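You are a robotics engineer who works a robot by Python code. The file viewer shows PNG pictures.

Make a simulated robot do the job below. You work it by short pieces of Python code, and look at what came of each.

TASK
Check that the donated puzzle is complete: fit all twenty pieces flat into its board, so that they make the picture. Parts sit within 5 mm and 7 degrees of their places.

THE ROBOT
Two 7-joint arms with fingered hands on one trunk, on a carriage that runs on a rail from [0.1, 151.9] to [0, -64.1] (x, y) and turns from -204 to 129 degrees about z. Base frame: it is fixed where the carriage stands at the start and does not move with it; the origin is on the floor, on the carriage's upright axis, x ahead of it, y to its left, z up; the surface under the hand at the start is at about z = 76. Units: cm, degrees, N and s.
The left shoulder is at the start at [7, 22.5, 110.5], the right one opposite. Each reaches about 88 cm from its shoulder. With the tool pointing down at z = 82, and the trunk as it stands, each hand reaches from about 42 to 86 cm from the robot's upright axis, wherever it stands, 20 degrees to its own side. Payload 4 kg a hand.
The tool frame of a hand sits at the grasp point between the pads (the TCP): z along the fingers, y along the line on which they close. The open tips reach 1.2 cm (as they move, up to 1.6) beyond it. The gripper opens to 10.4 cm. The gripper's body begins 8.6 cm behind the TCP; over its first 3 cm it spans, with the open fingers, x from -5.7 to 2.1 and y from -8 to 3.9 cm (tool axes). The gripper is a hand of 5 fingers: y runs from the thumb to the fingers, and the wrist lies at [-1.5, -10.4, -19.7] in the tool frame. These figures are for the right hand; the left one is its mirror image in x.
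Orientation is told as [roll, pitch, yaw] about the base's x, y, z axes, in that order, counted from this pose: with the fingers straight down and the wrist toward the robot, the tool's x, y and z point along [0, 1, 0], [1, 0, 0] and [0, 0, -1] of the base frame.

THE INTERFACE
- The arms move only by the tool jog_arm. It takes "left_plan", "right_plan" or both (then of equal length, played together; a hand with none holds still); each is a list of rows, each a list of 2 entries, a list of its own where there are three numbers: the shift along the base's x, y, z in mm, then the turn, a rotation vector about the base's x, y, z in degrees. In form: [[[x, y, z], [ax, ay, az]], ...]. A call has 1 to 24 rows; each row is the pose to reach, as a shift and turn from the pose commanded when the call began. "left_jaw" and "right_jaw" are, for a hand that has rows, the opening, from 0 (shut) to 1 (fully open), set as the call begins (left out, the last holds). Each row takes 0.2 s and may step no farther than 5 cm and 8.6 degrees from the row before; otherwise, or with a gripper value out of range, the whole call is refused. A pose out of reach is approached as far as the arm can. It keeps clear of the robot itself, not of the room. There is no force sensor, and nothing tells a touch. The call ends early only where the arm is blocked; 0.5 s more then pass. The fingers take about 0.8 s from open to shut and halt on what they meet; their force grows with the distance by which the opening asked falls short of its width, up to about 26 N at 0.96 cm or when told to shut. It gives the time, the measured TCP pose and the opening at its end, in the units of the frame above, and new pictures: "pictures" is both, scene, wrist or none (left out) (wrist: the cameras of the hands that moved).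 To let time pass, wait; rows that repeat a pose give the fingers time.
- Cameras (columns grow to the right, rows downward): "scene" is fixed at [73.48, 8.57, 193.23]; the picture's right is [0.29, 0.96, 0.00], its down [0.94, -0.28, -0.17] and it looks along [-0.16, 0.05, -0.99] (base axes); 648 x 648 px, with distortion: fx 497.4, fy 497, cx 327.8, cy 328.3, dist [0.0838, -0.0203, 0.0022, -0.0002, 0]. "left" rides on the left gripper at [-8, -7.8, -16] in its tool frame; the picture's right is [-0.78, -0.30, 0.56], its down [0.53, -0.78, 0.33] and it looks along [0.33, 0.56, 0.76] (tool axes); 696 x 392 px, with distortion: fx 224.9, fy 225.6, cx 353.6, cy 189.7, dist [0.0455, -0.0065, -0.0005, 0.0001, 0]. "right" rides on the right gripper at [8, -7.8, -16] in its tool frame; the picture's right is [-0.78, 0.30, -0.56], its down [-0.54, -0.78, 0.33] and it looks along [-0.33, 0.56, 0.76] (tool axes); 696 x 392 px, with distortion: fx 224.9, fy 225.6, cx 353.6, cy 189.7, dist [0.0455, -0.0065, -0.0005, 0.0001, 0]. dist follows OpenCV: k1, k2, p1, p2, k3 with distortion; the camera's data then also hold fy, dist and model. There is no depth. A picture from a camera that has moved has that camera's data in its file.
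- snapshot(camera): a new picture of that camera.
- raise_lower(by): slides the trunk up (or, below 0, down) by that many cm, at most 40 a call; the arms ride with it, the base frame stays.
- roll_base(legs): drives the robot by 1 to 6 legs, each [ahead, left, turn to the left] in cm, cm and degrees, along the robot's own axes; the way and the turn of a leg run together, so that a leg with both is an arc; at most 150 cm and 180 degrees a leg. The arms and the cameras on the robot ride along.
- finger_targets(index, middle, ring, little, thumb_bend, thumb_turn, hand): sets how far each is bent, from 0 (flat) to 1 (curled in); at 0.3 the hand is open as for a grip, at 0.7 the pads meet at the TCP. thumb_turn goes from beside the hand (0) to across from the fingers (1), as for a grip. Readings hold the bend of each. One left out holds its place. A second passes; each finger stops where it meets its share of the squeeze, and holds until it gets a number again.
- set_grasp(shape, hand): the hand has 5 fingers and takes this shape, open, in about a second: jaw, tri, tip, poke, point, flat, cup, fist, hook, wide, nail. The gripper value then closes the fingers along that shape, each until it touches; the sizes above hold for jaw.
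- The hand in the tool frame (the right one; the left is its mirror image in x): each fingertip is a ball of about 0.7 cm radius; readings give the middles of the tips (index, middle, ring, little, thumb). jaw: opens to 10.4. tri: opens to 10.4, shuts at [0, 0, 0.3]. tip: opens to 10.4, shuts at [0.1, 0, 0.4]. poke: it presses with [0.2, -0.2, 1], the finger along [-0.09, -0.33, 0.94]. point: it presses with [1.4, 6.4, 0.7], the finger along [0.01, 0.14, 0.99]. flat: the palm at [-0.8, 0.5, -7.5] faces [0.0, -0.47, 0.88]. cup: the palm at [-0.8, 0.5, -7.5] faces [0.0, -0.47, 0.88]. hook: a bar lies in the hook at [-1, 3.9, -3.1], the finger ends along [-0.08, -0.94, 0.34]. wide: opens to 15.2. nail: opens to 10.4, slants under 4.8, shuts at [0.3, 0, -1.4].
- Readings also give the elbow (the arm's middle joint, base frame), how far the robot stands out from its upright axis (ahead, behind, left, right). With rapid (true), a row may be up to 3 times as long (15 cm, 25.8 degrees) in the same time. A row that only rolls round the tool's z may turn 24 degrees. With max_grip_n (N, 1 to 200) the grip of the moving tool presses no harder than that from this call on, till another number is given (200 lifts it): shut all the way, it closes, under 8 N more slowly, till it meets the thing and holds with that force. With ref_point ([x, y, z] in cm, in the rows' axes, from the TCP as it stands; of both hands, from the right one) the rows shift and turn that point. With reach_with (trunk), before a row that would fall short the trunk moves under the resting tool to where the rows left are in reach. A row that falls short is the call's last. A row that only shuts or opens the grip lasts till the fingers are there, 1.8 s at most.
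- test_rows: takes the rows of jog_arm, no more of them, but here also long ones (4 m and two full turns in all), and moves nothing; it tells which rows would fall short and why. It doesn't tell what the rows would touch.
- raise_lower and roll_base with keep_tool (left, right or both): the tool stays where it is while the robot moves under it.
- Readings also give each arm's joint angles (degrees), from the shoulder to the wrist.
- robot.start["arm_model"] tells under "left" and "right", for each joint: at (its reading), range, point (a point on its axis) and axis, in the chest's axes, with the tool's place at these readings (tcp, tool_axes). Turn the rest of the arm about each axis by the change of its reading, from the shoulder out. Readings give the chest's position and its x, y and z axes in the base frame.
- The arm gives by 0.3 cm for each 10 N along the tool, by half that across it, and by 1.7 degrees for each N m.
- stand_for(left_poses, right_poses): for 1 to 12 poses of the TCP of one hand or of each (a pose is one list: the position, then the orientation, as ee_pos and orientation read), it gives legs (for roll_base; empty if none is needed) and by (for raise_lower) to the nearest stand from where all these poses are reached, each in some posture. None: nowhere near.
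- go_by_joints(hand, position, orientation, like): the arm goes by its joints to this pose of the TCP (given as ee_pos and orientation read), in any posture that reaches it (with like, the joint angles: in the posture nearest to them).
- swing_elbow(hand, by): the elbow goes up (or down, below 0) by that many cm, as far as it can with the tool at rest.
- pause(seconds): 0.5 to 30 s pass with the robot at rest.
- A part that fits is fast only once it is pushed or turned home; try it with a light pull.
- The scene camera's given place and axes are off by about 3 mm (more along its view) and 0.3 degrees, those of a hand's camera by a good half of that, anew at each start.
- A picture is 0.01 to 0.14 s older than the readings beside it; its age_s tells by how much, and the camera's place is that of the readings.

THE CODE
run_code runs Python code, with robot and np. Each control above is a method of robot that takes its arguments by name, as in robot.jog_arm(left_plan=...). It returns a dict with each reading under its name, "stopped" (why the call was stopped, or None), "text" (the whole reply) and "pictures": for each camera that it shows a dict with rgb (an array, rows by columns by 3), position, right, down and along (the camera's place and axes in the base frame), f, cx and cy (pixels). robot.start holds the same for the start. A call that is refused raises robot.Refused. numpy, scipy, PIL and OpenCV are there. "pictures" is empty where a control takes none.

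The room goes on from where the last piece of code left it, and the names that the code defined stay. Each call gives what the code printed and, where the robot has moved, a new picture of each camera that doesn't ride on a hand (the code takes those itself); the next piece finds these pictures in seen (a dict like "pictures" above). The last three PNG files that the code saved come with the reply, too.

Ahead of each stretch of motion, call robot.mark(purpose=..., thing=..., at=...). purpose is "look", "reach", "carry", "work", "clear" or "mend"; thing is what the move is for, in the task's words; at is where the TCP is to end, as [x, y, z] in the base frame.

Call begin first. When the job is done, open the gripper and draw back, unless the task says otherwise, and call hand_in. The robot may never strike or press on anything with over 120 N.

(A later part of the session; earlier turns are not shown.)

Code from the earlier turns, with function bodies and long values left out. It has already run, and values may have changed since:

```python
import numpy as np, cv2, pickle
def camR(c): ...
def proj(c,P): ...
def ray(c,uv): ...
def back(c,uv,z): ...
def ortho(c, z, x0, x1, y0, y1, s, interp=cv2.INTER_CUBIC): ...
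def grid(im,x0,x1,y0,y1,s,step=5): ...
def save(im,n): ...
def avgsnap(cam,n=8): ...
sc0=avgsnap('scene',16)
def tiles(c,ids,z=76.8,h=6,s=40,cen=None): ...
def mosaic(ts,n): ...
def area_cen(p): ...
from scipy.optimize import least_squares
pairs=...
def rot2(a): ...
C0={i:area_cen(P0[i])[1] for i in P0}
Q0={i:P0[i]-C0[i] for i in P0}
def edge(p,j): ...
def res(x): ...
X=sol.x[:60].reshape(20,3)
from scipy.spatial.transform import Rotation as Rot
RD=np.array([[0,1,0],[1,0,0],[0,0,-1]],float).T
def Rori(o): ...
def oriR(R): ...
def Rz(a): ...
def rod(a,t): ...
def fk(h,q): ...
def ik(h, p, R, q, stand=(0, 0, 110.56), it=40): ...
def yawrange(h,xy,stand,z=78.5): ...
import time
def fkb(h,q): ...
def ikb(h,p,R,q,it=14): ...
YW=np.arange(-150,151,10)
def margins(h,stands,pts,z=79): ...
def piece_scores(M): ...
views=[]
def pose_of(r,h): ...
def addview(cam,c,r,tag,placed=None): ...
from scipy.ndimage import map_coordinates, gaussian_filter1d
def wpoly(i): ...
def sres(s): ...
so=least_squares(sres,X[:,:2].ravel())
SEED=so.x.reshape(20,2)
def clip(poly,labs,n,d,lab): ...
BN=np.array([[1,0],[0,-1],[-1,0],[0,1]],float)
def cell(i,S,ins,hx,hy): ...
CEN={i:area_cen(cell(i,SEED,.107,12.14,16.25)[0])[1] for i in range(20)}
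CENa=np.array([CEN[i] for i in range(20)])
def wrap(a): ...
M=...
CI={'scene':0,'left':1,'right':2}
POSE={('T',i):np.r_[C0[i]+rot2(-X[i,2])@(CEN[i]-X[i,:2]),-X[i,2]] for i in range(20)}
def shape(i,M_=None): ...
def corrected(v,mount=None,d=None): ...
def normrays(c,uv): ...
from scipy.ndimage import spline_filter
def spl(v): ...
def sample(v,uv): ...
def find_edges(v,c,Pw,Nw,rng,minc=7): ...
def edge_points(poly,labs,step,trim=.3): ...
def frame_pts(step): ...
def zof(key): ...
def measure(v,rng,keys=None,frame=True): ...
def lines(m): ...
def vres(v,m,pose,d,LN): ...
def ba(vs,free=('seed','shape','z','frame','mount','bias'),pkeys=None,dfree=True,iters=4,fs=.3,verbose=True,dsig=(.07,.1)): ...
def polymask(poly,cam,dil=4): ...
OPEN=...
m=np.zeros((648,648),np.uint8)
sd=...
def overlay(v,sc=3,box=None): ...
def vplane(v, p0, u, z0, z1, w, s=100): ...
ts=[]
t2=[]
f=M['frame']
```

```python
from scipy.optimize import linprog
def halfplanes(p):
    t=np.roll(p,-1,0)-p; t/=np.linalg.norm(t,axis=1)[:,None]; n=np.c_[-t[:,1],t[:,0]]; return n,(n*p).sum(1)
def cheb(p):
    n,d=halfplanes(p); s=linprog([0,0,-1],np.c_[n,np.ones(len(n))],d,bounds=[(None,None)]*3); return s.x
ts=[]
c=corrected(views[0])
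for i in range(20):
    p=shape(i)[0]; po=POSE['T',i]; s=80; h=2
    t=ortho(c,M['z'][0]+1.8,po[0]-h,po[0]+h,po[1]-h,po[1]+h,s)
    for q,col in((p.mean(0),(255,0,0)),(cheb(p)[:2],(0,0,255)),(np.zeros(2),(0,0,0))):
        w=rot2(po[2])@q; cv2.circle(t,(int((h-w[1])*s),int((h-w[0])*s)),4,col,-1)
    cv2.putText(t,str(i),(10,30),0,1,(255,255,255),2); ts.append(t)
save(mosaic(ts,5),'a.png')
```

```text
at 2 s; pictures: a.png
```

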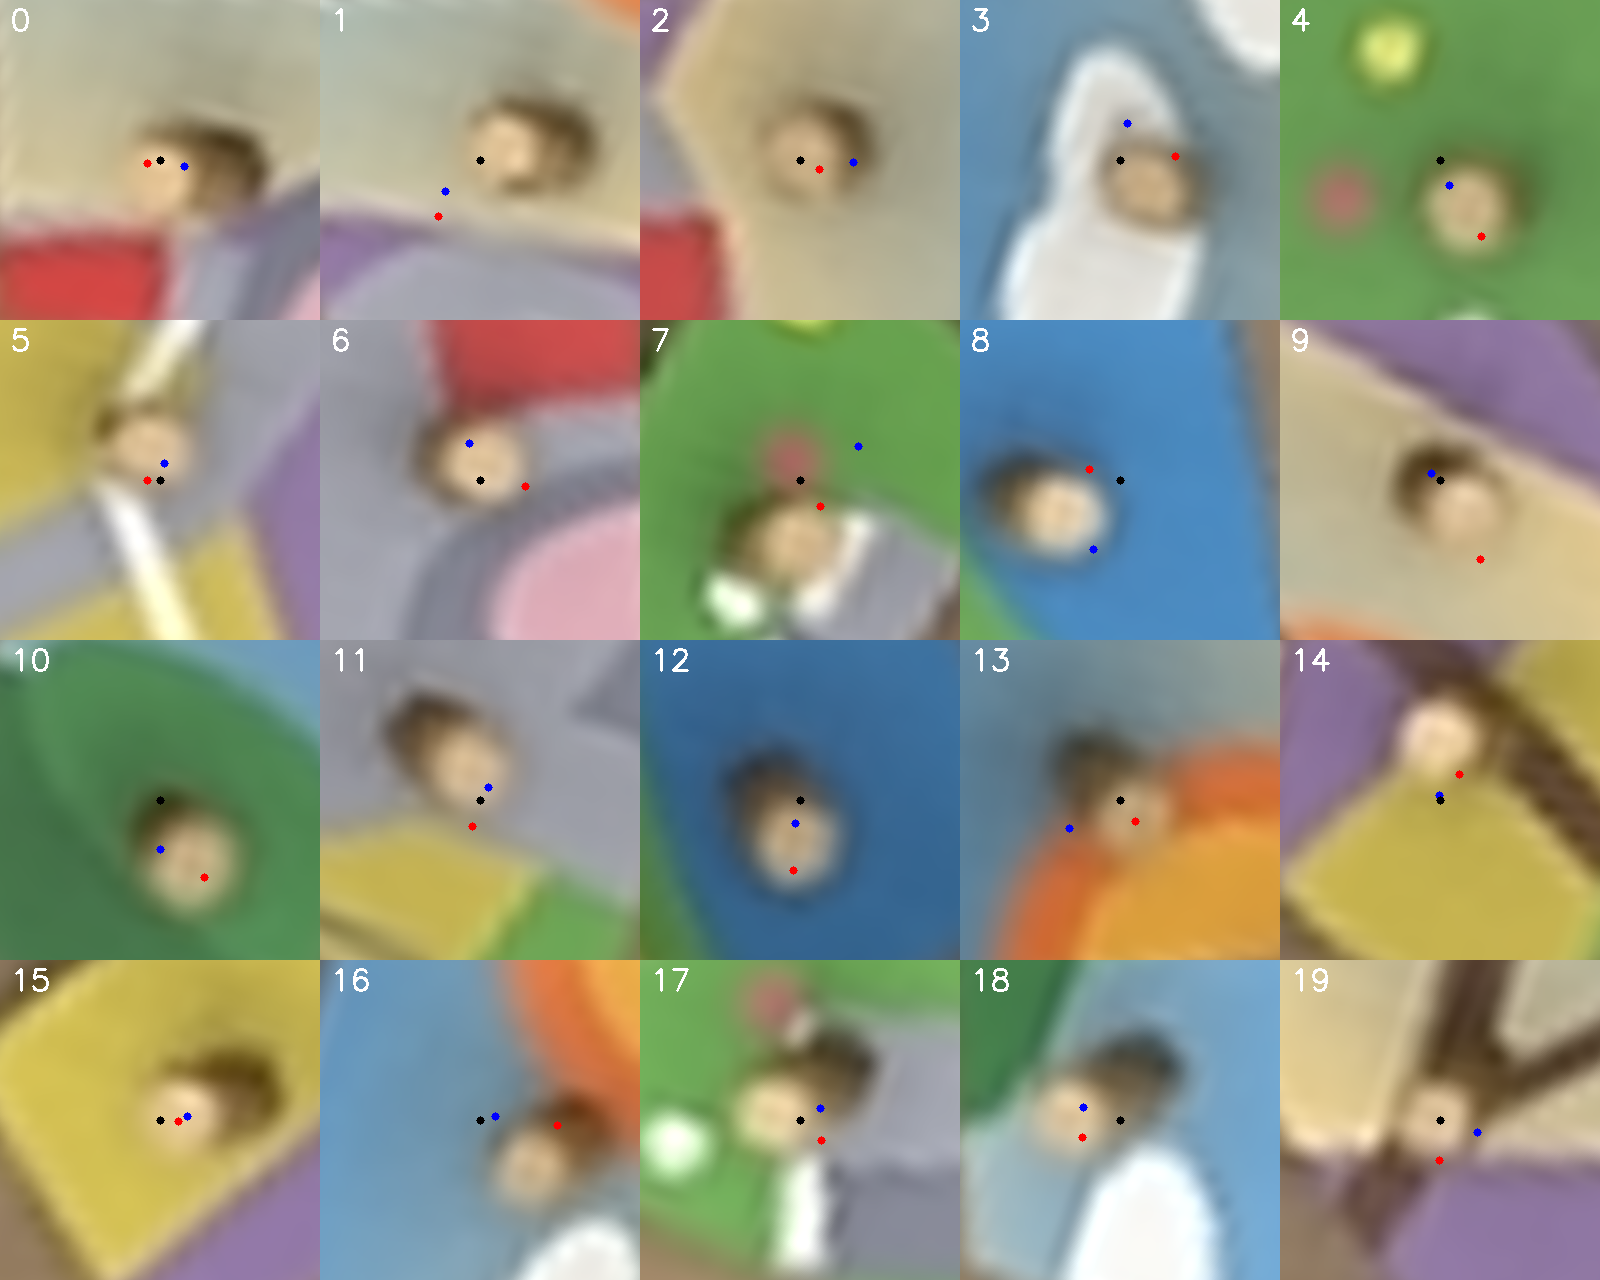

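```python
kp=[(160,180),(503,150),(803,157),(1147,188),(1467,209),(151,450),(485,464),(800,543),(1062,513),(1464,511),(190,863),(471,768),(796,842),(1134,811),(1439,738),(180,1114),(531,1166),(775,1113),(1072,1115),(1437,1119)]
KN={}
for i,(u,v) in enumerate(kp):
    w=np.array([2-(v%320)/80,2-(u%320)/80]); KN[i]=rot2(-POSE['T',i][2])@w
def knob_w(i,po): return po[:2]+rot2(po[2])@KN[i]
def nominal(i): f=M['frame']; return np.r_[f[:2]+rot2(f[2])@CEN[i],f[2]]
ST=(16.85,-3.15,110.45)
pts=np.array([knob_w(i,POSE['T',i]) for i in range(20)]+[knob_w(i,nominal(i)) for i in range(20)])
TURN={i:np.degrees(wrap(nominal(i)[2]-POSE['T',i][2])) for i in range(20)}
MG={h:np.minimum(margins(h,[ST],pts,78.3)[0],margins(h,[ST],pts,84)[0]) for h in('left','right')}
for h,ids in(('right',[13,9,12,8,10,4,7,5,11,6]),('left',[16,18,19,14,15,1,2,3,17,0,4,10])):
    print(h)
    for i in ids:
        kk=int(round(TURN[i]/10)); a=np.arange(max(0,-kk),min(31,31-kk)); v=np.minimum(MG[h][i,a],MG[h][20+i,a+kk])
        print(i,round(TURN[i]),' '.join('%d:%d'%(y,m) for y,m in zip(YW[a],v) if m>0))
CMD={'left':(np.array([55.45,33.96,107.68]),Rz(-3.13)@RD),'right':(np.array([54.58,-13.32,106.6]),Rz(-3.08)@RD)}
def torows(h,poses):
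    p0,R0_=CMD[h]
    return [[((np.array(p)-p0)*10).round(3).tolist(),np.degrees(Rot.from_matrix(R@R0_.T).as_rotvec()).round(3).tolist()] for p,R in poses]
def tst(h,seq): return robot.test_rows(**{h+'_plan':torows(h,[(p,Rz(y)@RD) for p,y in seq])})
t=tst('right',[([*pts[13],78.3],10),([*pts[13],84],10),([*pts[33],84],-87),([*pts[33],79.3],-87)]); print(t['text'],t.keys())
```

```text
right
13 -96 -50:4 -40:3 -30:3 -20:4 -10:6 0:8 10:11 20:2
9 -130 -20:11 -10:11 0:12 10:13 20:12
12 -116 10:1 20:3 30:6
8 -101 -50:20 -40:19 -30:18 -20:18 -10:18 0:18 10:4
10 41 -80:0 -70:4 -60:7 -50:11 -40:14 -30:17 -20:18 -10:18 0:19 10:21 20:7
4 89 -20:6 -10:11
7 121 -50:2 -40:11
5 69 -70:3 -60:16 -50:16 -40:17 -30:18 -20:21 -10:17
11 -69 -80:7 -70:5 -60:4 -50:3 -40:2 -30:3 -20:3 -10:4 0:5 10:6
6 79 -80:12 -70:23 -60:23 -50:23 -40:26 -30:28 -20:26 -10:6
left
16 -72 -80:15 -70:20 -60:26 -50:26 -40:22 -30:19 -20:16 -10:14 0:13 10:12 20:12 30:13 40:13 50:8 60:5 70:2 80:1 90:2 100:3
18 96 -150:2 -140:5 -130:9 -120:13 -110:19 -100:25 -90:28 -80:21 -70:17 -60:12 -50:9 -40:7 -30:7 -20:7 -10:7 0:8 10:2
19 32 -150:17 -140:22 -130:27 -120:25 -110:23 -100:20 -90:17 -80:14 -70:11 -60:8 -50:4 -40:1
14 -49 -100:20 -90:24 -80:29 -70:35 -60:37 -50:33 -40:29 -30:25 -20:22 -10:18 0:15 10:12 20:10 30:8 40:7 50:7 60:8 70:9 80:7 90:3 100:1 110:2 120:3 130:1
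15 147 -140:0 -130:3 -120:6 -110:8 -100:7 -90:7 -80:5 -70:2
1 -25 -30:16 -20:25 -10:31 0:33 10:33 20:34 30:27 40:20 50:15 60:11 70:9 80:2
2 92 -70:8 -60:11 -50:8 -40:6 -30:6 -20:7 -10:8 0:2
3 -100 -20:6 -10:10 0:11 10:9 20:1
17 92 -150:7 -140:8 -130:7 -120:6 -110:6 -100:7 -90:8 -80:9 -70:5 -60:3 -50:4 -40:6 -30:0
0 2 -10:5 0:16 10:20 20:14 30:10 40:8 50:7 60:7 70:4
4 89 -60:0 -30:0
10 41 -130:2 -120:8 -110:12 -100:16 -90:18 -80:19 -70:20 -60:20 -50:19 -40:17 -30:15 -20:12 -10:9 0:6 10:3
every row is in reach
right fingertips at the last pose, as now bent (base frame): [[57.3, -1.4, 79.0], [55.6, -1.5, 78.9], [53.9, -1.6, 79.3], [52.4, -1.5, 81.2], [56.1, 10.3, 79.1]] dict_keys(['stopped', 'text', 'every row is in reach', 'right fingertips at the last pose, as now bent (base frame)', 'pictures'])
at 2 s; pictures: scene
```

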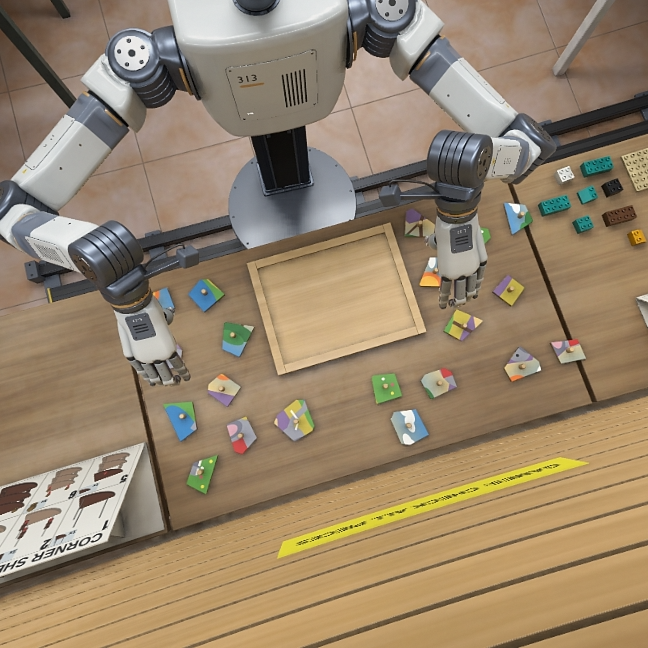

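```python
def okseq(h,seq):
    try: t=tst(h,seq)
    except robot.Refused as e: return 'R'+str(e)[:60]
    return True if 'every row is in reach' in t['text'] else t['text']
t0=time.time()
for h,ids in(('right',[13,9,12,8,10,4,7,5,11,6]),('left',[16,18,19,14,15,1,2,3,17,0])):
    for i in ids:
        good=[]
        for y in range(-130,91,10):
            if abs(y+TURN[i])>150: continue
            o=okseq(h,[([*pts[i],85],y),([*pts[i],78.3],y),([*pts[i],85],y),([*pts[20+i],85],y+TURN[i]),([*pts[20+i],79.3],y+TURN[i])])
            if o is True: good.append(y)
            else: last=o
        print(h,i,round(TURN[i]),good)
        if time.time()-t0>200: break
print(last,time.time()-t0)
```

```text
right 13 -96 [-50, -40, -30, -20, -10, 0, 10, 20]
right 9 -130 [-10, 0, 10, 20]
right 12 -116 []
right 8 -101 [-40, -30, -20, -10, 0, 10]
right 10 41 [-50, -40, -30, -20, -10, 0, 10, 20]
right 4 89 [-20, -10]
right 7 121 [-50, -40]
right 5 69 [-70, -60, -50, -40, -30, -20, -10, 0]
right 11 -69 [-80, -30, -20, -10, 0, 10]
right 6 79 [-80, -70, -60, -50, -40, -30, -20, -10]
left 16 -72 [-70, -60, -50, -40, -30, -20, -10, 0, 10, 20, 30, 40, 50, 60, 70, 80, 90]
left 18 96 [-130, -120, -110, -100, -90, -80, -70, -60, -50, -40, -30, -20, -10, 0, 10, 20, 30]
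left 19 32 [-130, -120, -110, -100, -90, -80, -70, -60, -50, -40]
left 14 -49 [-100, -90, -80, -70, -60, -50, -40, -30, -20, -10, 0, 10, 20, 30, 40, 50, 60, 70, 80, 90]
left 15 147 [-130, -120, -110, -100, -90, -80, -70]
left 1 -25 [-40, -30, -20, -10, 0, 10, 20, 30, 40, 50, 60, 70, 80]
left 2 92 [-70, -60, -50, -40, -30, -20, -10, 0, 10, 20]
left 3 -100 [-30, -20, -10, 0, 10, 20]
left 17 92 [-130, -120, -110, -100, -90]
left 0 2 [-10, 0, 10, 20, 30, 40, 50, 60, 70]
left hand would fall short: row 1, 2, 3 (row 1: the arm is stretched; short by 1.4 cm and 3.0 degrees; another posture of the arm reaches the last pose; with reach_with the robot looks for a place from which the rows are in reach)
left fingertips at the last pose, as now bent (base frame): [[51.1, 23.9, 79.0], [49.4, 24.0, 78.9], [47.7, 24.0, 79.3], [46.2, 23.7, 81.2], [50.9, 12.2, 79.1]] 84.37133455276489
at 2 s; pictures: scene
```

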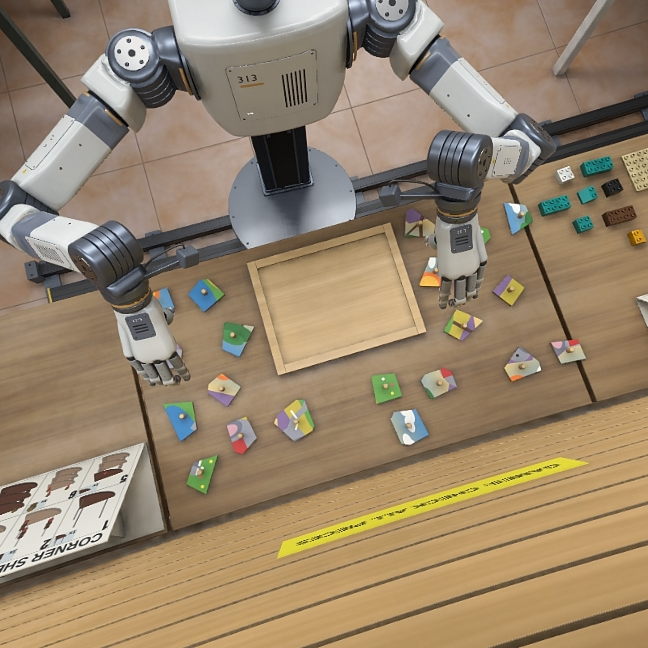

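```python
i=12
for y in (-30,0,20,30,40,50,70,90,110):
    for zz in (83,):
        o=okseq('right',[([*pts[i],zz],y),([*pts[i],78.3],y),([*pts[i],zz],y),([*pts[20+i],zz],y+TURN[i]),([*pts[20+i],79.3],y+TURN[i])]); print(y,o if o is True else o.split('\n')[0])
for y in (-60,-40,-30,-20,0):
    zz=83;o=okseq('left',[([*pts[i],zz],y),([*pts[i],78.3],y),([*pts[i],zz],y),([*pts[20+i],zz],y+TURN[i]),([*pts[20+i],79.3],y+TURN[i])]); print('L',y,o if o is True else o.split('\n')[0])
for y in (0,20,30,40):
    for p,yy in((pts[12],y),(pts[32],y+TURN[12])):
        q,e,pt=ik('right',[*p,80],Rz(yy)@RD,[80,50,-120,130,-150,80,-80],ST,80); print(y,round(yy),q.round(0),round(e,2),pt[3].round(0))
```

```text
-30 right hand would fall short: row 1, 3 (row 1: joint 4 at its end (1 is at the shoulder); short by 1.3 cm and 1.0 degrees; another posture of the arm reaches the last pose; with reach_with the robot looks for a place from which the rows are in reach)
0 right hand would fall short: row 4 (row 4: joint 4 at its end (1 is at the shoulder); short by 16.7 cm and 116.0 degrees; another posture of the arm reaches the last pose; with reach_with the robot looks for a place from which the rows are in reach)
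20 right hand would fall short: row 4 (row 4: joint 4 at its end (1 is at the shoulder); short by 14.6 cm and 102.0 degrees; another posture of the arm reaches the last pose; with reach_with the robot looks for a place from which the rows are in reach)
30 right hand would fall short: row 4 (row 4: joint 4 at its end (1 is at the shoulder); short by 13.5 cm and 93.0 degrees; another posture of the arm reaches the last pose; with reach_with the robot looks for a place from which the rows are in reach)
40 right hand would fall short: row 4 (row 4: joint 4 at its end (1 is at the shoulder); short by 12.3 cm and 85.0 degrees; another posture of the arm reaches the last pose; with reach_with the robot looks for a place from which the rows are in reach)
50 right hand would fall short: row 1, 2, 3, 4 (row 1: joint 7 at its end (1 is at the shoulder); short by 7.0 cm and 13.0 degrees; another posture of the arm reaches the last pose; with reach_with the robot looks for a place from which the rows are in reach)
70 right hand would fall short: row 1, 2, 3, 4 (row 1: joint 7 at its end (1 is at the shoulder); short by 13.8 cm and 34.0 degrees; another posture of the arm reaches the last pose; with reach_with the robot looks for a place from which the rows are in reach)
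90 right hand would fall short: row 1, 2, 3, 4 (row 1: joint 7 at its end (1 is at the shoulder); short by 17.5 cm and 56.0 degrees; another posture of the arm reaches the last pose; with reach_with the robot looks for a place from which the rows are in reach)
110 right hand would fall short: row 1, 2, 3, 4 (row 1: joint 7 at its end (1 is at the shoulder); short by 19.6 cm and 77.0 degrees; another posture of the arm reaches the last pose; with reach_with the robot looks for a place from which the rows are in reach)
L -60 True
L -40 True
L -30 True
L -20 True
L 0 left hand would fall short: row 1, 2, 3, 4 (row 1: the arm would meet the robot's body; short by 3.1 cm and 0.0 degrees; another posture of the arm reaches the last pose; with reach_with the robot looks for a place from which the rows are in reach)
0 0 [  46.   80.  -71.  142. -149.   65. -110.] 0.0 [ 10. -39. 105.]
0 -116 [  99.   11. -119.  104.  -73.   96.   20.] 0.0 [ 39. -13. 115.]
20 20 [  50.   85.  -74.  138. -136.   47. -135.] 0.0 [  8. -40. 108.]
20 -96 [ 102.    9. -122.  111.  -82.   95.    9.] 0.0 [ 39. -12. 116.]
30 30 [  55.   86.  -78.  135. -125.   41. -152.] 0.01 [  8. -40. 108.]
30 -86 [ 103.    9. -122.  114.  -87.   94.    4.] 0.0 [ 39. -11. 117.]
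40 40 [  60.   86.  -83.  132. -112.   38. -172.] 0.02 [  8. -40. 108.]
40 -76 [ 104.    9. -123.  118.  -93.   94.   -2.] 0.0 [ 39. -12. 117.]
at 2 s; pictures: scene
```

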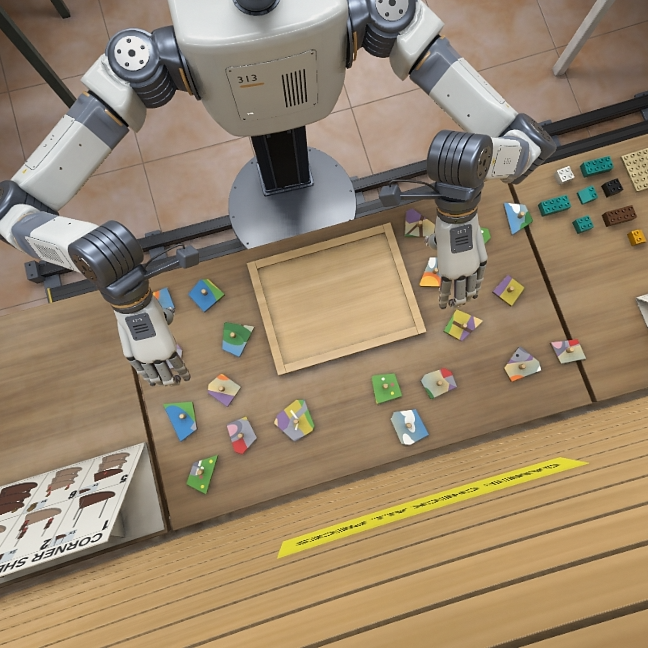

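```python
i=12
for y in (10,20,30):
    zz=83; mid=(pts[12]+pts[32])/2+[7,0]
    o=okseq('right',[([*pts[i],zz],y),([*pts[i],78.3],y),([*pts[i],zz],y),([*mid,zz],y+TURN[i]/2),([*pts[20+i],zz],y+TURN[i]),([*pts[20+i],79.3],y+TURN[i])]); print(y,o)
robot.mark(purpose='reach',thing='puzzle piece (sun corner)',at=[*pts[13].round(1),78.4])
r=robot.set_grasp(shape='tip',hand='right'); print(r['text'])
v=avgsnap('right',4); save(cv2.resize(v['rgb'],None,fx=2,fy=2,interpolation=cv2.INTER_CUBIC),'a.png')
```

```text
10 True
20 True
30 True
time_s: 3.0
left_ee_pos: [55.44, 33.94, 107.75]
left_orientation: [-0.1, 0.1, -3.0]
left_gripper_width: 10.39
left_shape: jaw
left_bend: [0.3, 0.3, 0.3, 0.3, 0.3, 0.97]
left_fingertips: [[-0.67, 5.76, 0.28], [1.18, 5.94, 0.42], [2.83, 5.98, -0.02], [4.4, 5.71, -1.88], [-0.05, -5.82, 0.23]]
left_joint angles: [74.3, 36.6, -36.1, 111.1, 54.9, -115.2, 46.5]
left_elbow: [36.74, 56.95, 104.33]
right_ee_pos: [54.56, -13.41, 106.44]
right_orientation: [0.0, 0.0, -3.0]
right_gripper_width: 9.77
right_shape: tip
right_bend: [0.31, 0.9, 0.93, 0.92, 0.33, 0.97]
right_fingertips: [[-0.04, 5.75, 0.12], [-0.94, -0.31, -4.21], [-2.57, -0.73, -5.22], [-3.53, -0.91, -5.43], [0.02, -5.91, 0.2]]
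right_joint angles: [80.8, 53.3, -48.9, 107.4, -114.2, 98.4, -137.4]
right_elbow: [25.73, -33.44, 108.35]
trunk travel left (down, up): [-60.0, 34.0]
robot x, y, heading: [0.03, 17.25, -3.2]
stands out: [62.9, 22.8, 157.4, 103.6]
chest position: [-0.06, 16.91, 110.48]
chest axes: [[0.9985, -0.0549, 0.0001], [0.0549, 0.9985, 0.0], [-0.0001, 0.0, 1.0]]
at 3 s; pictures: scene, a.png
```

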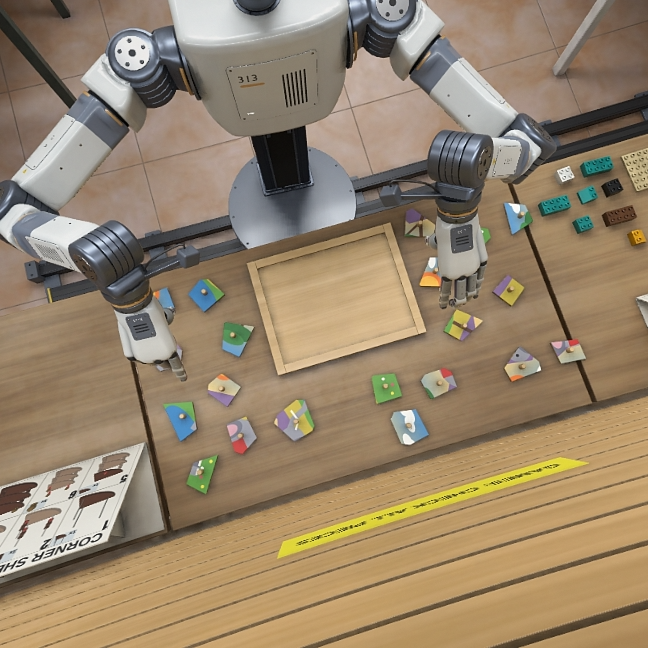

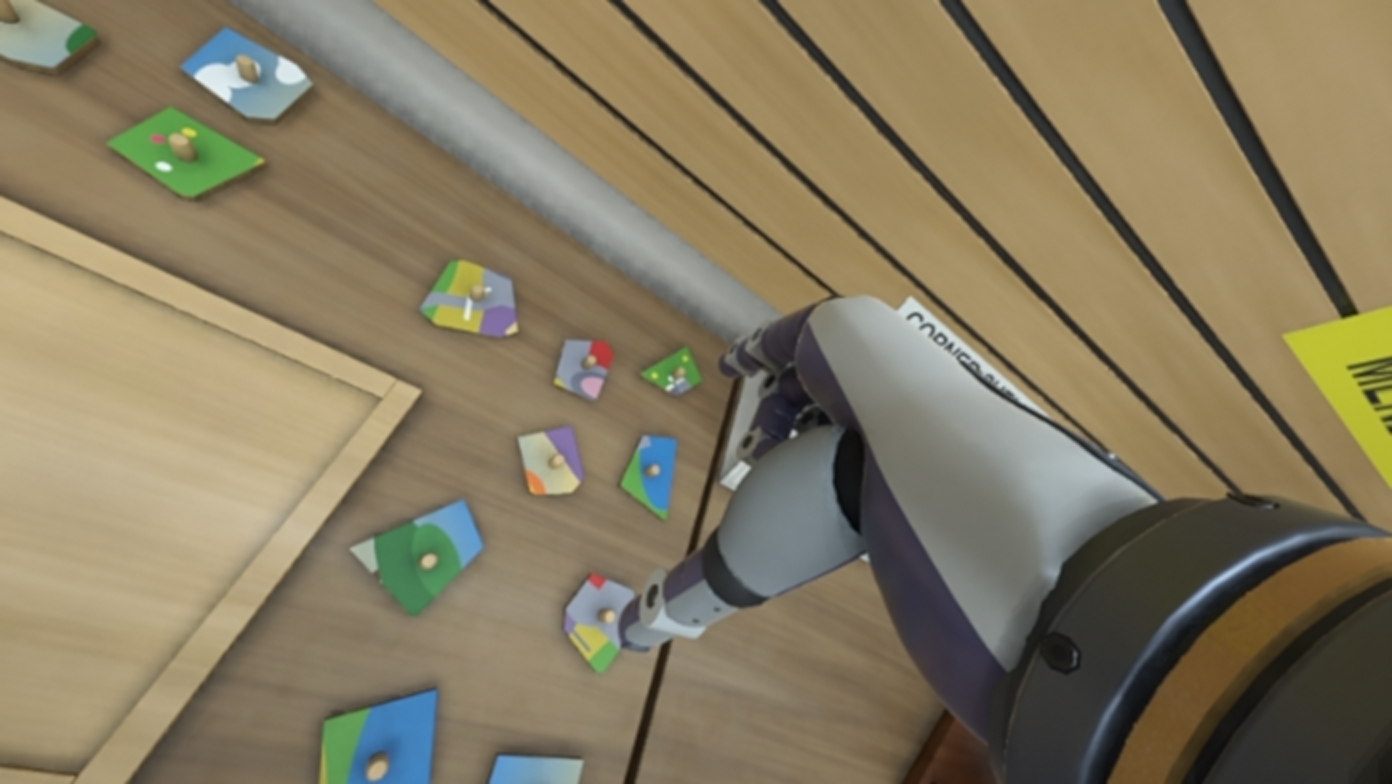

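```python
def yaw_of(R): return oriR(R)[2]
YAW={'left':-3.13,'right':-3.08}
def curve(h,p1,yaw1,zc=None,bow=(0,0),tilt=None,r0=2.5,r1=2.5,vmax=4.2,wmax=8.2,acc=1.3,vz=1.6):
    p0,R0_=CMD[h]; p1=np.array(p1,float); y0=YAW[h]
    T0=Rot.from_matrix(R0_@RD.T@Rz(-y0)).as_rotvec(); T1=np.zeros(3) if tilt is None else np.radians(np.r_[tilt,0])
    L=np.linalg.norm(p1[:2]-p0[:2]); a=np.r_[p0[:2],p0[2] if zc is None else max(zc,p0[2])]; b=np.r_[p1[:2],p1[2] if zc is None else max(zc,p1[2])]
    pl=[p0,a,b,p1]; seg=[np.linalg.norm(pl[k+1]-pl[k]) for k in range(3)]; pts_=[p0]
    for k,rr in((1,r0),(2,r1)):
        if seg[k-1]<1e-6 or seg[k]<1e-6: pts_.append(pl[k]); continue
        rv=lambda j:min(rr,seg[j]) if j!=1 else min(2*rr,seg[1]/2)
        A_=pl[k]+(pl[k-1]-pl[k])*rv(k-1)/seg[k-1]; B_=pl[k]+(pl[k+1]-pl[k])*rv(k)/seg[k]; t=np.linspace(0,1,30)[:,None]
        pts_+=list((1-t)**2*A_+2*t*(1-t)*pl[k]+t*t*B_)
    pts_=np.array(pts_+[p1]); s=np.r_[0,np.cumsum(np.linalg.norm(np.diff(pts_,axis=0),axis=1)+1e-9)]
    ss=np.linspace(0,s[-1],500); P=np.stack([np.interp(ss,s,pts_[:,k]) for k in range(3)],1)
    u=np.clip((P[:,:2]-p0[:2])@(p1[:2]-p0[:2])/L**2,0,1) if L>1 else ss/ss[-1]
    P[:,:2]+=np.sin(np.pi*u)[:,None]*np.array(bow); Y=y0+(yaw1-y0)*u
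    dp=np.linalg.norm(np.diff(P,axis=0),axis=1); dy=np.abs(np.diff(Y))+np.degrees(np.linalg.norm(T1-T0))*np.abs(np.diff(u))*.3
    ds=np.maximum(dp,dy*vmax/wmax)+1e-9; low=(P[1:,2]<(zc or 0)-.5)
    v=np.r_[0,np.where(low,vz,vmax)]; v[-1]=0
    for k in range(1,500): v[k]=min(v[k],np.sqrt(v[k-1]**2+2*acc*ds[k-1]))
    for k in range(498,-1,-1): v[k]=min(v[k],np.sqrt(v[k+1]**2+2*acc*ds[k]))
    t=np.r_[0,np.cumsum(2*ds/(v[1:]+v[:-1]))]; n=int(np.ceil(t[-1])); tt=np.arange(1,n+1)*t[-1]/n
    out=[]
    for q in tt:
        uu=np.interp(q,t,u); out.append((np.array([np.interp(q,t,P[:,k]) for k in range(3)]),Rot.from_rotvec(T0+(T1-T0)*uu).as_matrix()@Rz(np.interp(q,t,Y))@RD))
    return out
LAST={}
def run(h,poses,yaw=None,jaw=None,test=True,**kw):
    assert len(poses)<=24,len(poses)
    rows=torows(h,poses)
    if test:
        t=robot.test_rows(**{h+'_plan':rows})
        if 'every row is in reach' not in t['text']: raise RuntimeError(t['text'])
    a={h+'_plan':rows}
    if jaw is not None: a[h+'_jaw']=jaw
    r=robot.jog_arm(**a,**kw); LAST['r']=r
    CMD[h]=(np.array(poses[-1][0]),poses[-1][1])
    if yaw is not None: YAW[h]=yaw
    p,R=pose_of(r,h)
    print('t',r['time_s'],h,'rows',len(rows),'at',p,r[h+'_orientation'],'err',(p-CMD[h][0]).round(2),np.degrees(Rot.from_matrix(R@CMD[h][1].T).as_rotvec()).round(1),'w',r[h+'_gripper_width'],'tips',r[h+'_fingertips'][0],r[h+'_fingertips'][4],'chest z',r['chest position'][2])
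    if r['stopped']: print(r['text']); raise RuntimeError('stopped: '+str(r['stopped']))
    return r
h='right'; i=13
robot.mark(purpose='reach',thing='puzzle piece (sun corner)',at=[*pts[13].round(1),78.4])
ps=curve(h,[*pts[13],81.5],10,vz=2.5); print(len(ps))
r=run(h,ps,10,jaw=.3); print(r['right_joint angles'],r['right_elbow'])
v=addview(h,avgsnap(h,4),r,'hover13'); v['keys']=[('T',i) for i in range(20)]
save(overlay(v,3,(100,0,600,392)),'a.png')
```

```text
11
t 5.6 right rows 11 at [ 37.38 -23.16  81.42] [-0.2, 0.0, 10.0] err [ 0.2  -0.05 -0.08] [-0.2 -0.   0. ] w 3.15 tips [-0.06, 2.28, 0.44] [-0.05, -2.43, 0.31] chest z 110.48
[39.2, 101.6, -64.9, 130.7, -123.3, 32.2, -143.4] [1.43, -39.58, 114.79]
at 6 s; pictures: scene, a.png
```

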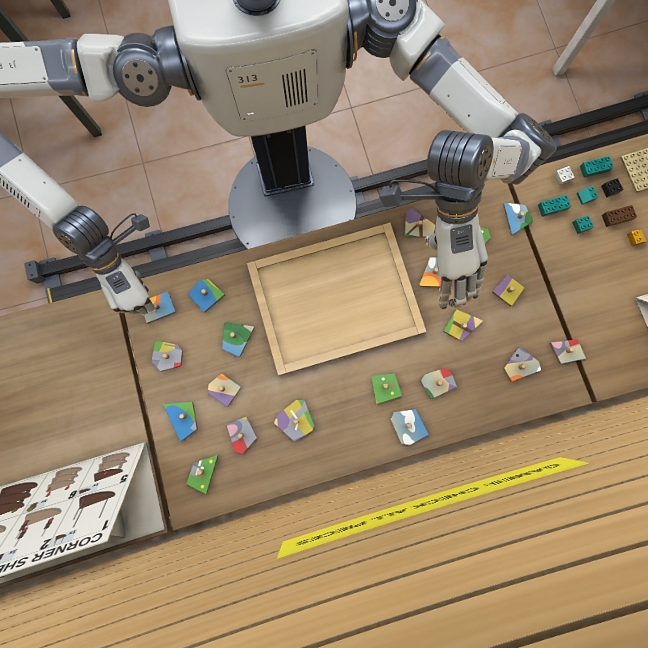

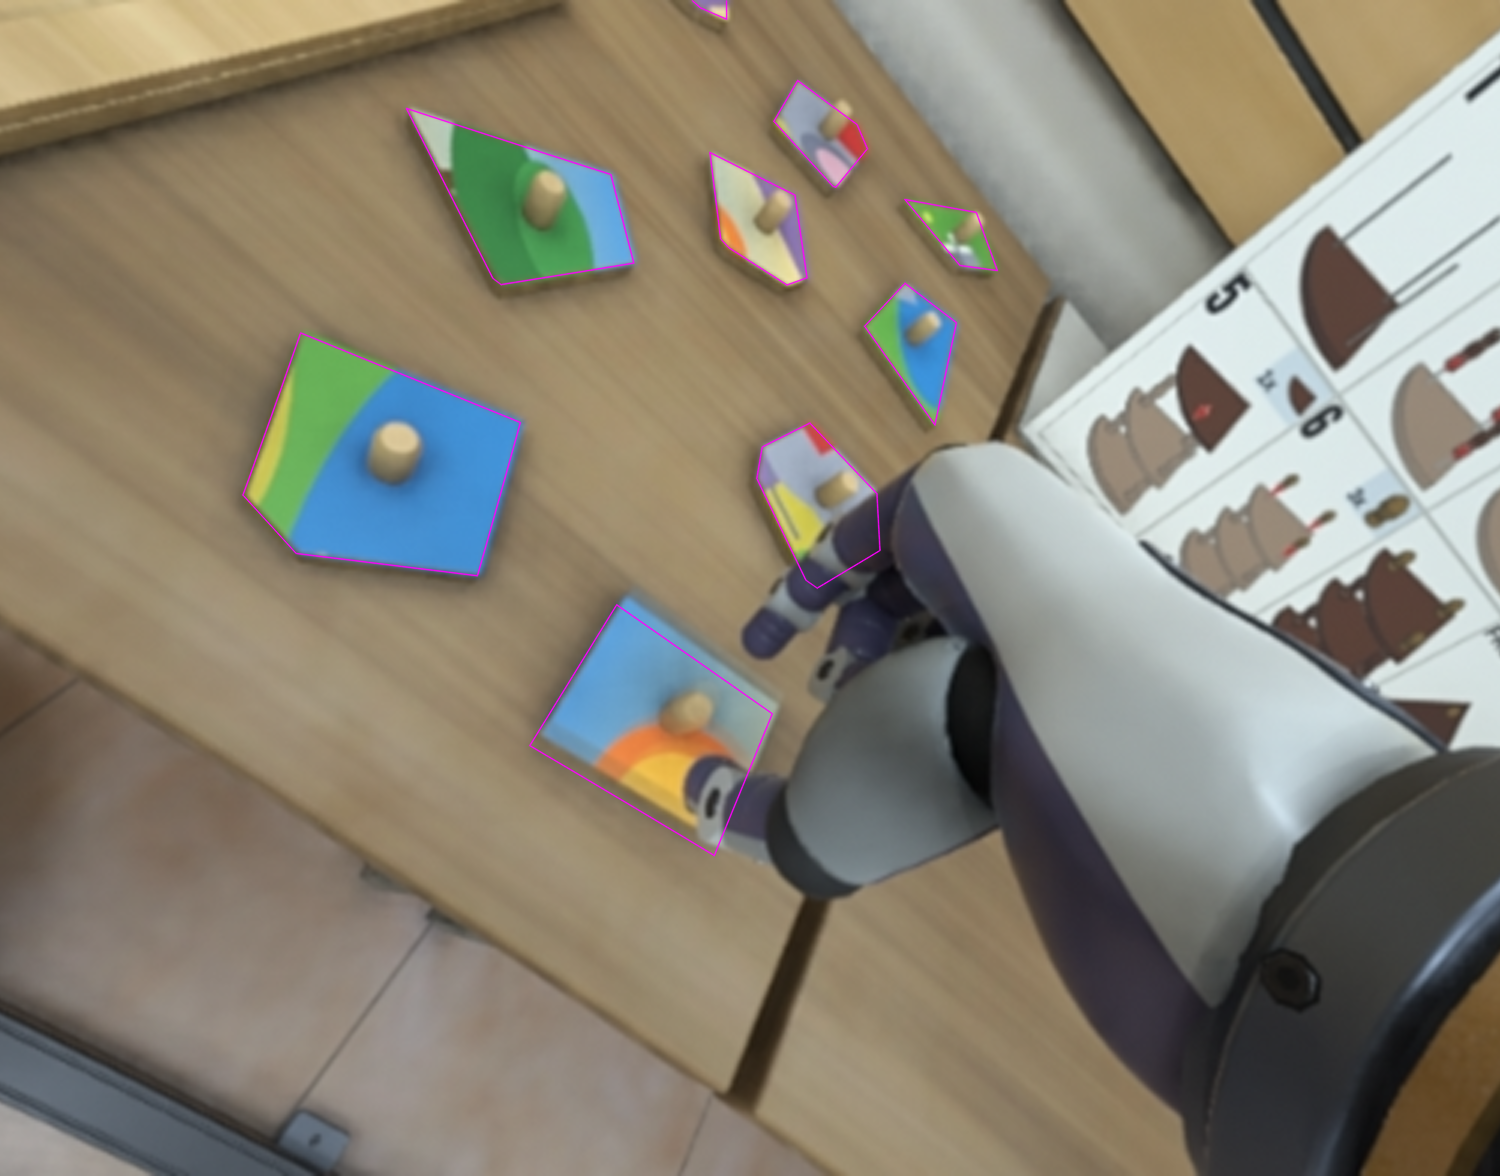

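```python
a=robot.snapshot(camera='right')['pictures']['right']; s1=avgsnap('scene',4)
z=lambda im:cv2.resize(im[180:310,260:390],None,fx=6,fy=6,interpolation=cv2.INTER_CUBIC)
z2=lambda im:cv2.resize(im[275:340,125:190],None,fx=12,fy=12,interpolation=cv2.INTER_CUBIC)
save(np.vstack([np.hstack([z(v['rgb']),z(a['rgb'])]),np.hstack([z2(sc0['rgb']),z2(s1['rgb'])])]),'a.png')
print(POSE['T',13],C0[13])
```

```text
[ 37.317 -22.936   1.676] [ 36.736 -23.043]
at 6 s; pictures: a.png
```

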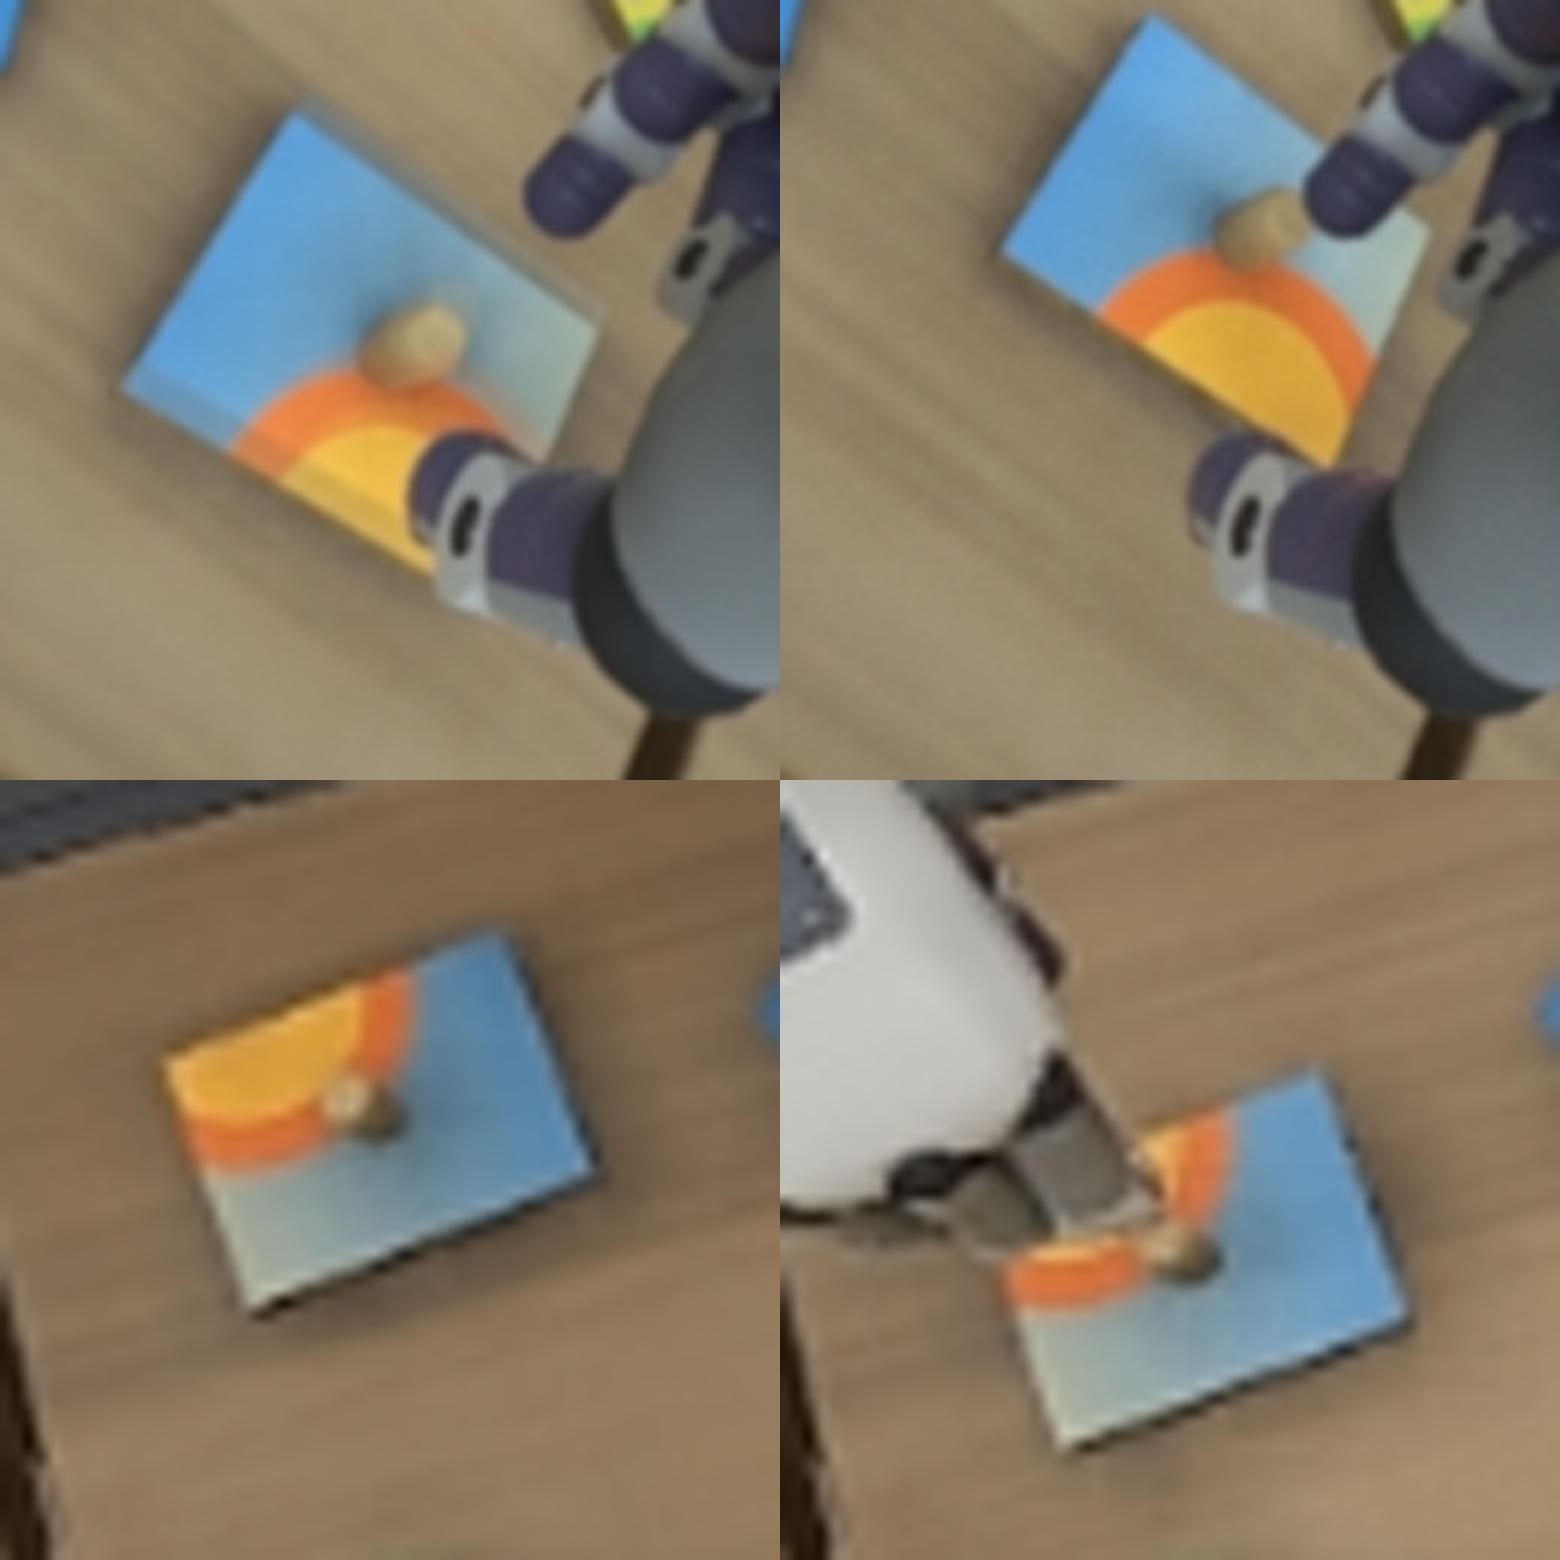

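```python
PRE=[(100+u/3,v_/3) for u,v_ in [(742,632),(775,585),(830,525),(900,480),(935,447),(1000,442),(1040,470),(1250,620),(1440,748),(1500,750),(1860,800),(1860,1176),(1190,1176),(1185,1105),(1100,1040),(1030,950),(995,835),(850,893),(810,897),(770,862),(715,850),(685,790),(695,760),(725,757),(755,775),(790,775),(820,705),(808,685),(835,610),(790,645),(765,662),(748,652)]]
views.pop()
# colour templates of the pieces, from the first scene picture
TEX={}
c=corrected(views[0])
for i in range(20):
    p=shape(i)[0]; n,d=halfplanes(p); g=np.stack(np.meshgrid(*[np.arange(-6,6,.3)]*2),-1).reshape(-1,2)
    g=g[((g@n.T-d).max(1)<-.25)&(np.linalg.norm(g-KN[i],axis=1)>1.6)]; po=POSE['T',i]
    TEX[i]=(g,sample(views[0],proj(c,np.c_[g@rot2(po[2]).T+po[:2],np.full(len(g),M['z'][0])])))
def coarse(v,i,po,z,rad=5,da=40,st=.3,sa=4):
    c=corrected(v); s=10; hh=rad+7; im=ortho(c,z,po[0]-hh,po[0]+hh,po[1]-hh,po[1]+hh,s).astype(np.float32)
    cm=dict(c); cm['rgb']=(1-v['mask'] if v.get('mask') is not None else np.ones(v['rgb'].shape[:2],np.uint8)); ok=ortho(cm,z,po[0]-hh,po[0]+hh,po[1]-hh,po[1]+hh,s,cv2.INTER_NEAREST)>0
    g,col=TEX[i]; ch=lambda a:np.concatenate([a/(a.sum(-1,keepdims=True)+1)*3,np.log(a.sum(-1,keepdims=True).clip(1))*.25],-1); im=ch(im); col=ch(col)
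    D=np.stack(np.meshgrid(*[np.arange(-rad,rad+.01,st)]*2),-1).reshape(-1,2); best=(9,None)
    for a in np.radians(np.arange(-da,da+.1,sa)):
        w=(g@rot2(po[2]+a).T)[None]+D[:,None]; rc=((hh-w)*s).astype(int); e=np.minimum(np.linalg.norm(im[rc[...,0],rc[...,1]]-col,axis=2),.4); o=ok[rc[...,0],rc[...,1]]
        sc_=np.where(o,e,.2).mean(1); k=sc_.argmin()
        if sc_[k]<best[0]: best=(sc_[k],np.r_[po[:2]+D[k],po[2]+a])
    return best
CUR={i:('T',i) for i in range(20)}
def look(h,tag,maskpoly,n=4):
    a=robot.snapshot(camera=h)['pictures'][h]['rgb'].astype(np.float32)
    for k in range(30):
        time.sleep(.15); b=robot.snapshot(camera=h)['pictures'][h]['rgb'].astype(np.float32)
        dd=np.abs(cv2.GaussianBlur(a-b,(0,0),1.2)).max(); a=b
        if dd<9: break
        print('  picture still changing',round(float(dd)))
    v=addview(h,avgsnap(h,n),LAST['r'],tag); v['keys']=[k for k in CUR.values() if k is not None]
    if maskpoly is not None: v['mask']=polymask(maskpoly,h,3)
    return v
v=look('right','hover13',PRE)
b=coarse(v,13,POSE['T',13],M['z'][0]); print(b)
CUR[13]=('T',13,1); POSE[CUR[13]]=b[1]; v['keys']=list(CUR.values())
for rng,fs in((4,1.),(2,.4),(1.5,.3)):
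    measure(v,rng); ba([v],free=(),pkeys=[CUR[13]],fs=fs)
sd=ba(views)
for k in('shape','z','frame','mount','bias'): print(k,M[k],'+-',sd[k].max().round(3))
print(v['d'],POSE[CUR[13]],POSE['T',13],v['position'],v['tp'])
def drawknob(im,v,i,po,z,sc,box,hk=1.8,rk=.55):
    c=corrected(v); a=np.linspace(0,2*np.pi,25)
    for zz in(0,hk):
        uv=proj(c,np.c_[knob_w(i,po)+rk*np.c_[np.cos(a),np.sin(a)],np.full(25,z+zz)])-box[:2]
        if (uv>-5e3).all(): cv2.polylines(im,[np.round(((uv+.5)*sc-.5)*16).astype(np.int32)],True,(255,0,0),1,cv2.LINE_AA,4)
box=(170,20,450,290); im=overlay(v,5,box).copy()
for i in(13,12,10,11): drawknob(im,v,i,POSE[CUR[i]],M['z'][0],5,box)
save(im,'a.png')
```

```text
(np.float32(0.10609498), array([ 40.417, -23.436,   1.537]))
mad px [np.float64(0.22)]
mad px [np.float64(0.21)]
mad px [np.float64(0.2)]
mad px [np.float64(0.12), np.float64(0.1), np.float64(0.1), np.float64(0.11), np.float64(0.1), np.float64(0.1), np.float64(0.14)]
shape [ 0.042 11.922 15.939] +- 0.055
z [76.939 77.706 77.2  ] +- 1.0
frame [47.936 17.832 -0.001 12.094 16.096 14.043 18.037] +- 0.11
mount [[ 0.362  0.197  0.417 -0.062 -0.24  -0.026]
 [-0.133 -0.038 -0.203 -0.07  -0.009 -0.03 ]
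 [ 0.037  0.116  0.087  0.055  0.102  0.031]] +- 0.171
bias [[-0.077  0.002 -0.111 -0.112]
 [-0.016  0.07  -0.106  0.026]
 [ 0.069  0.161 -0.048  0.07 ]] +- 0.123
[-0.002  0.031 -0.002 -0.051 -0.033  0.023] [ 40.378 -22.909   1.657] [ 37.418 -22.891   1.677] [ 28.35 -16.6   97.57] [ 37.38 -23.16  81.42]
at 6 s; pictures: a.png
```

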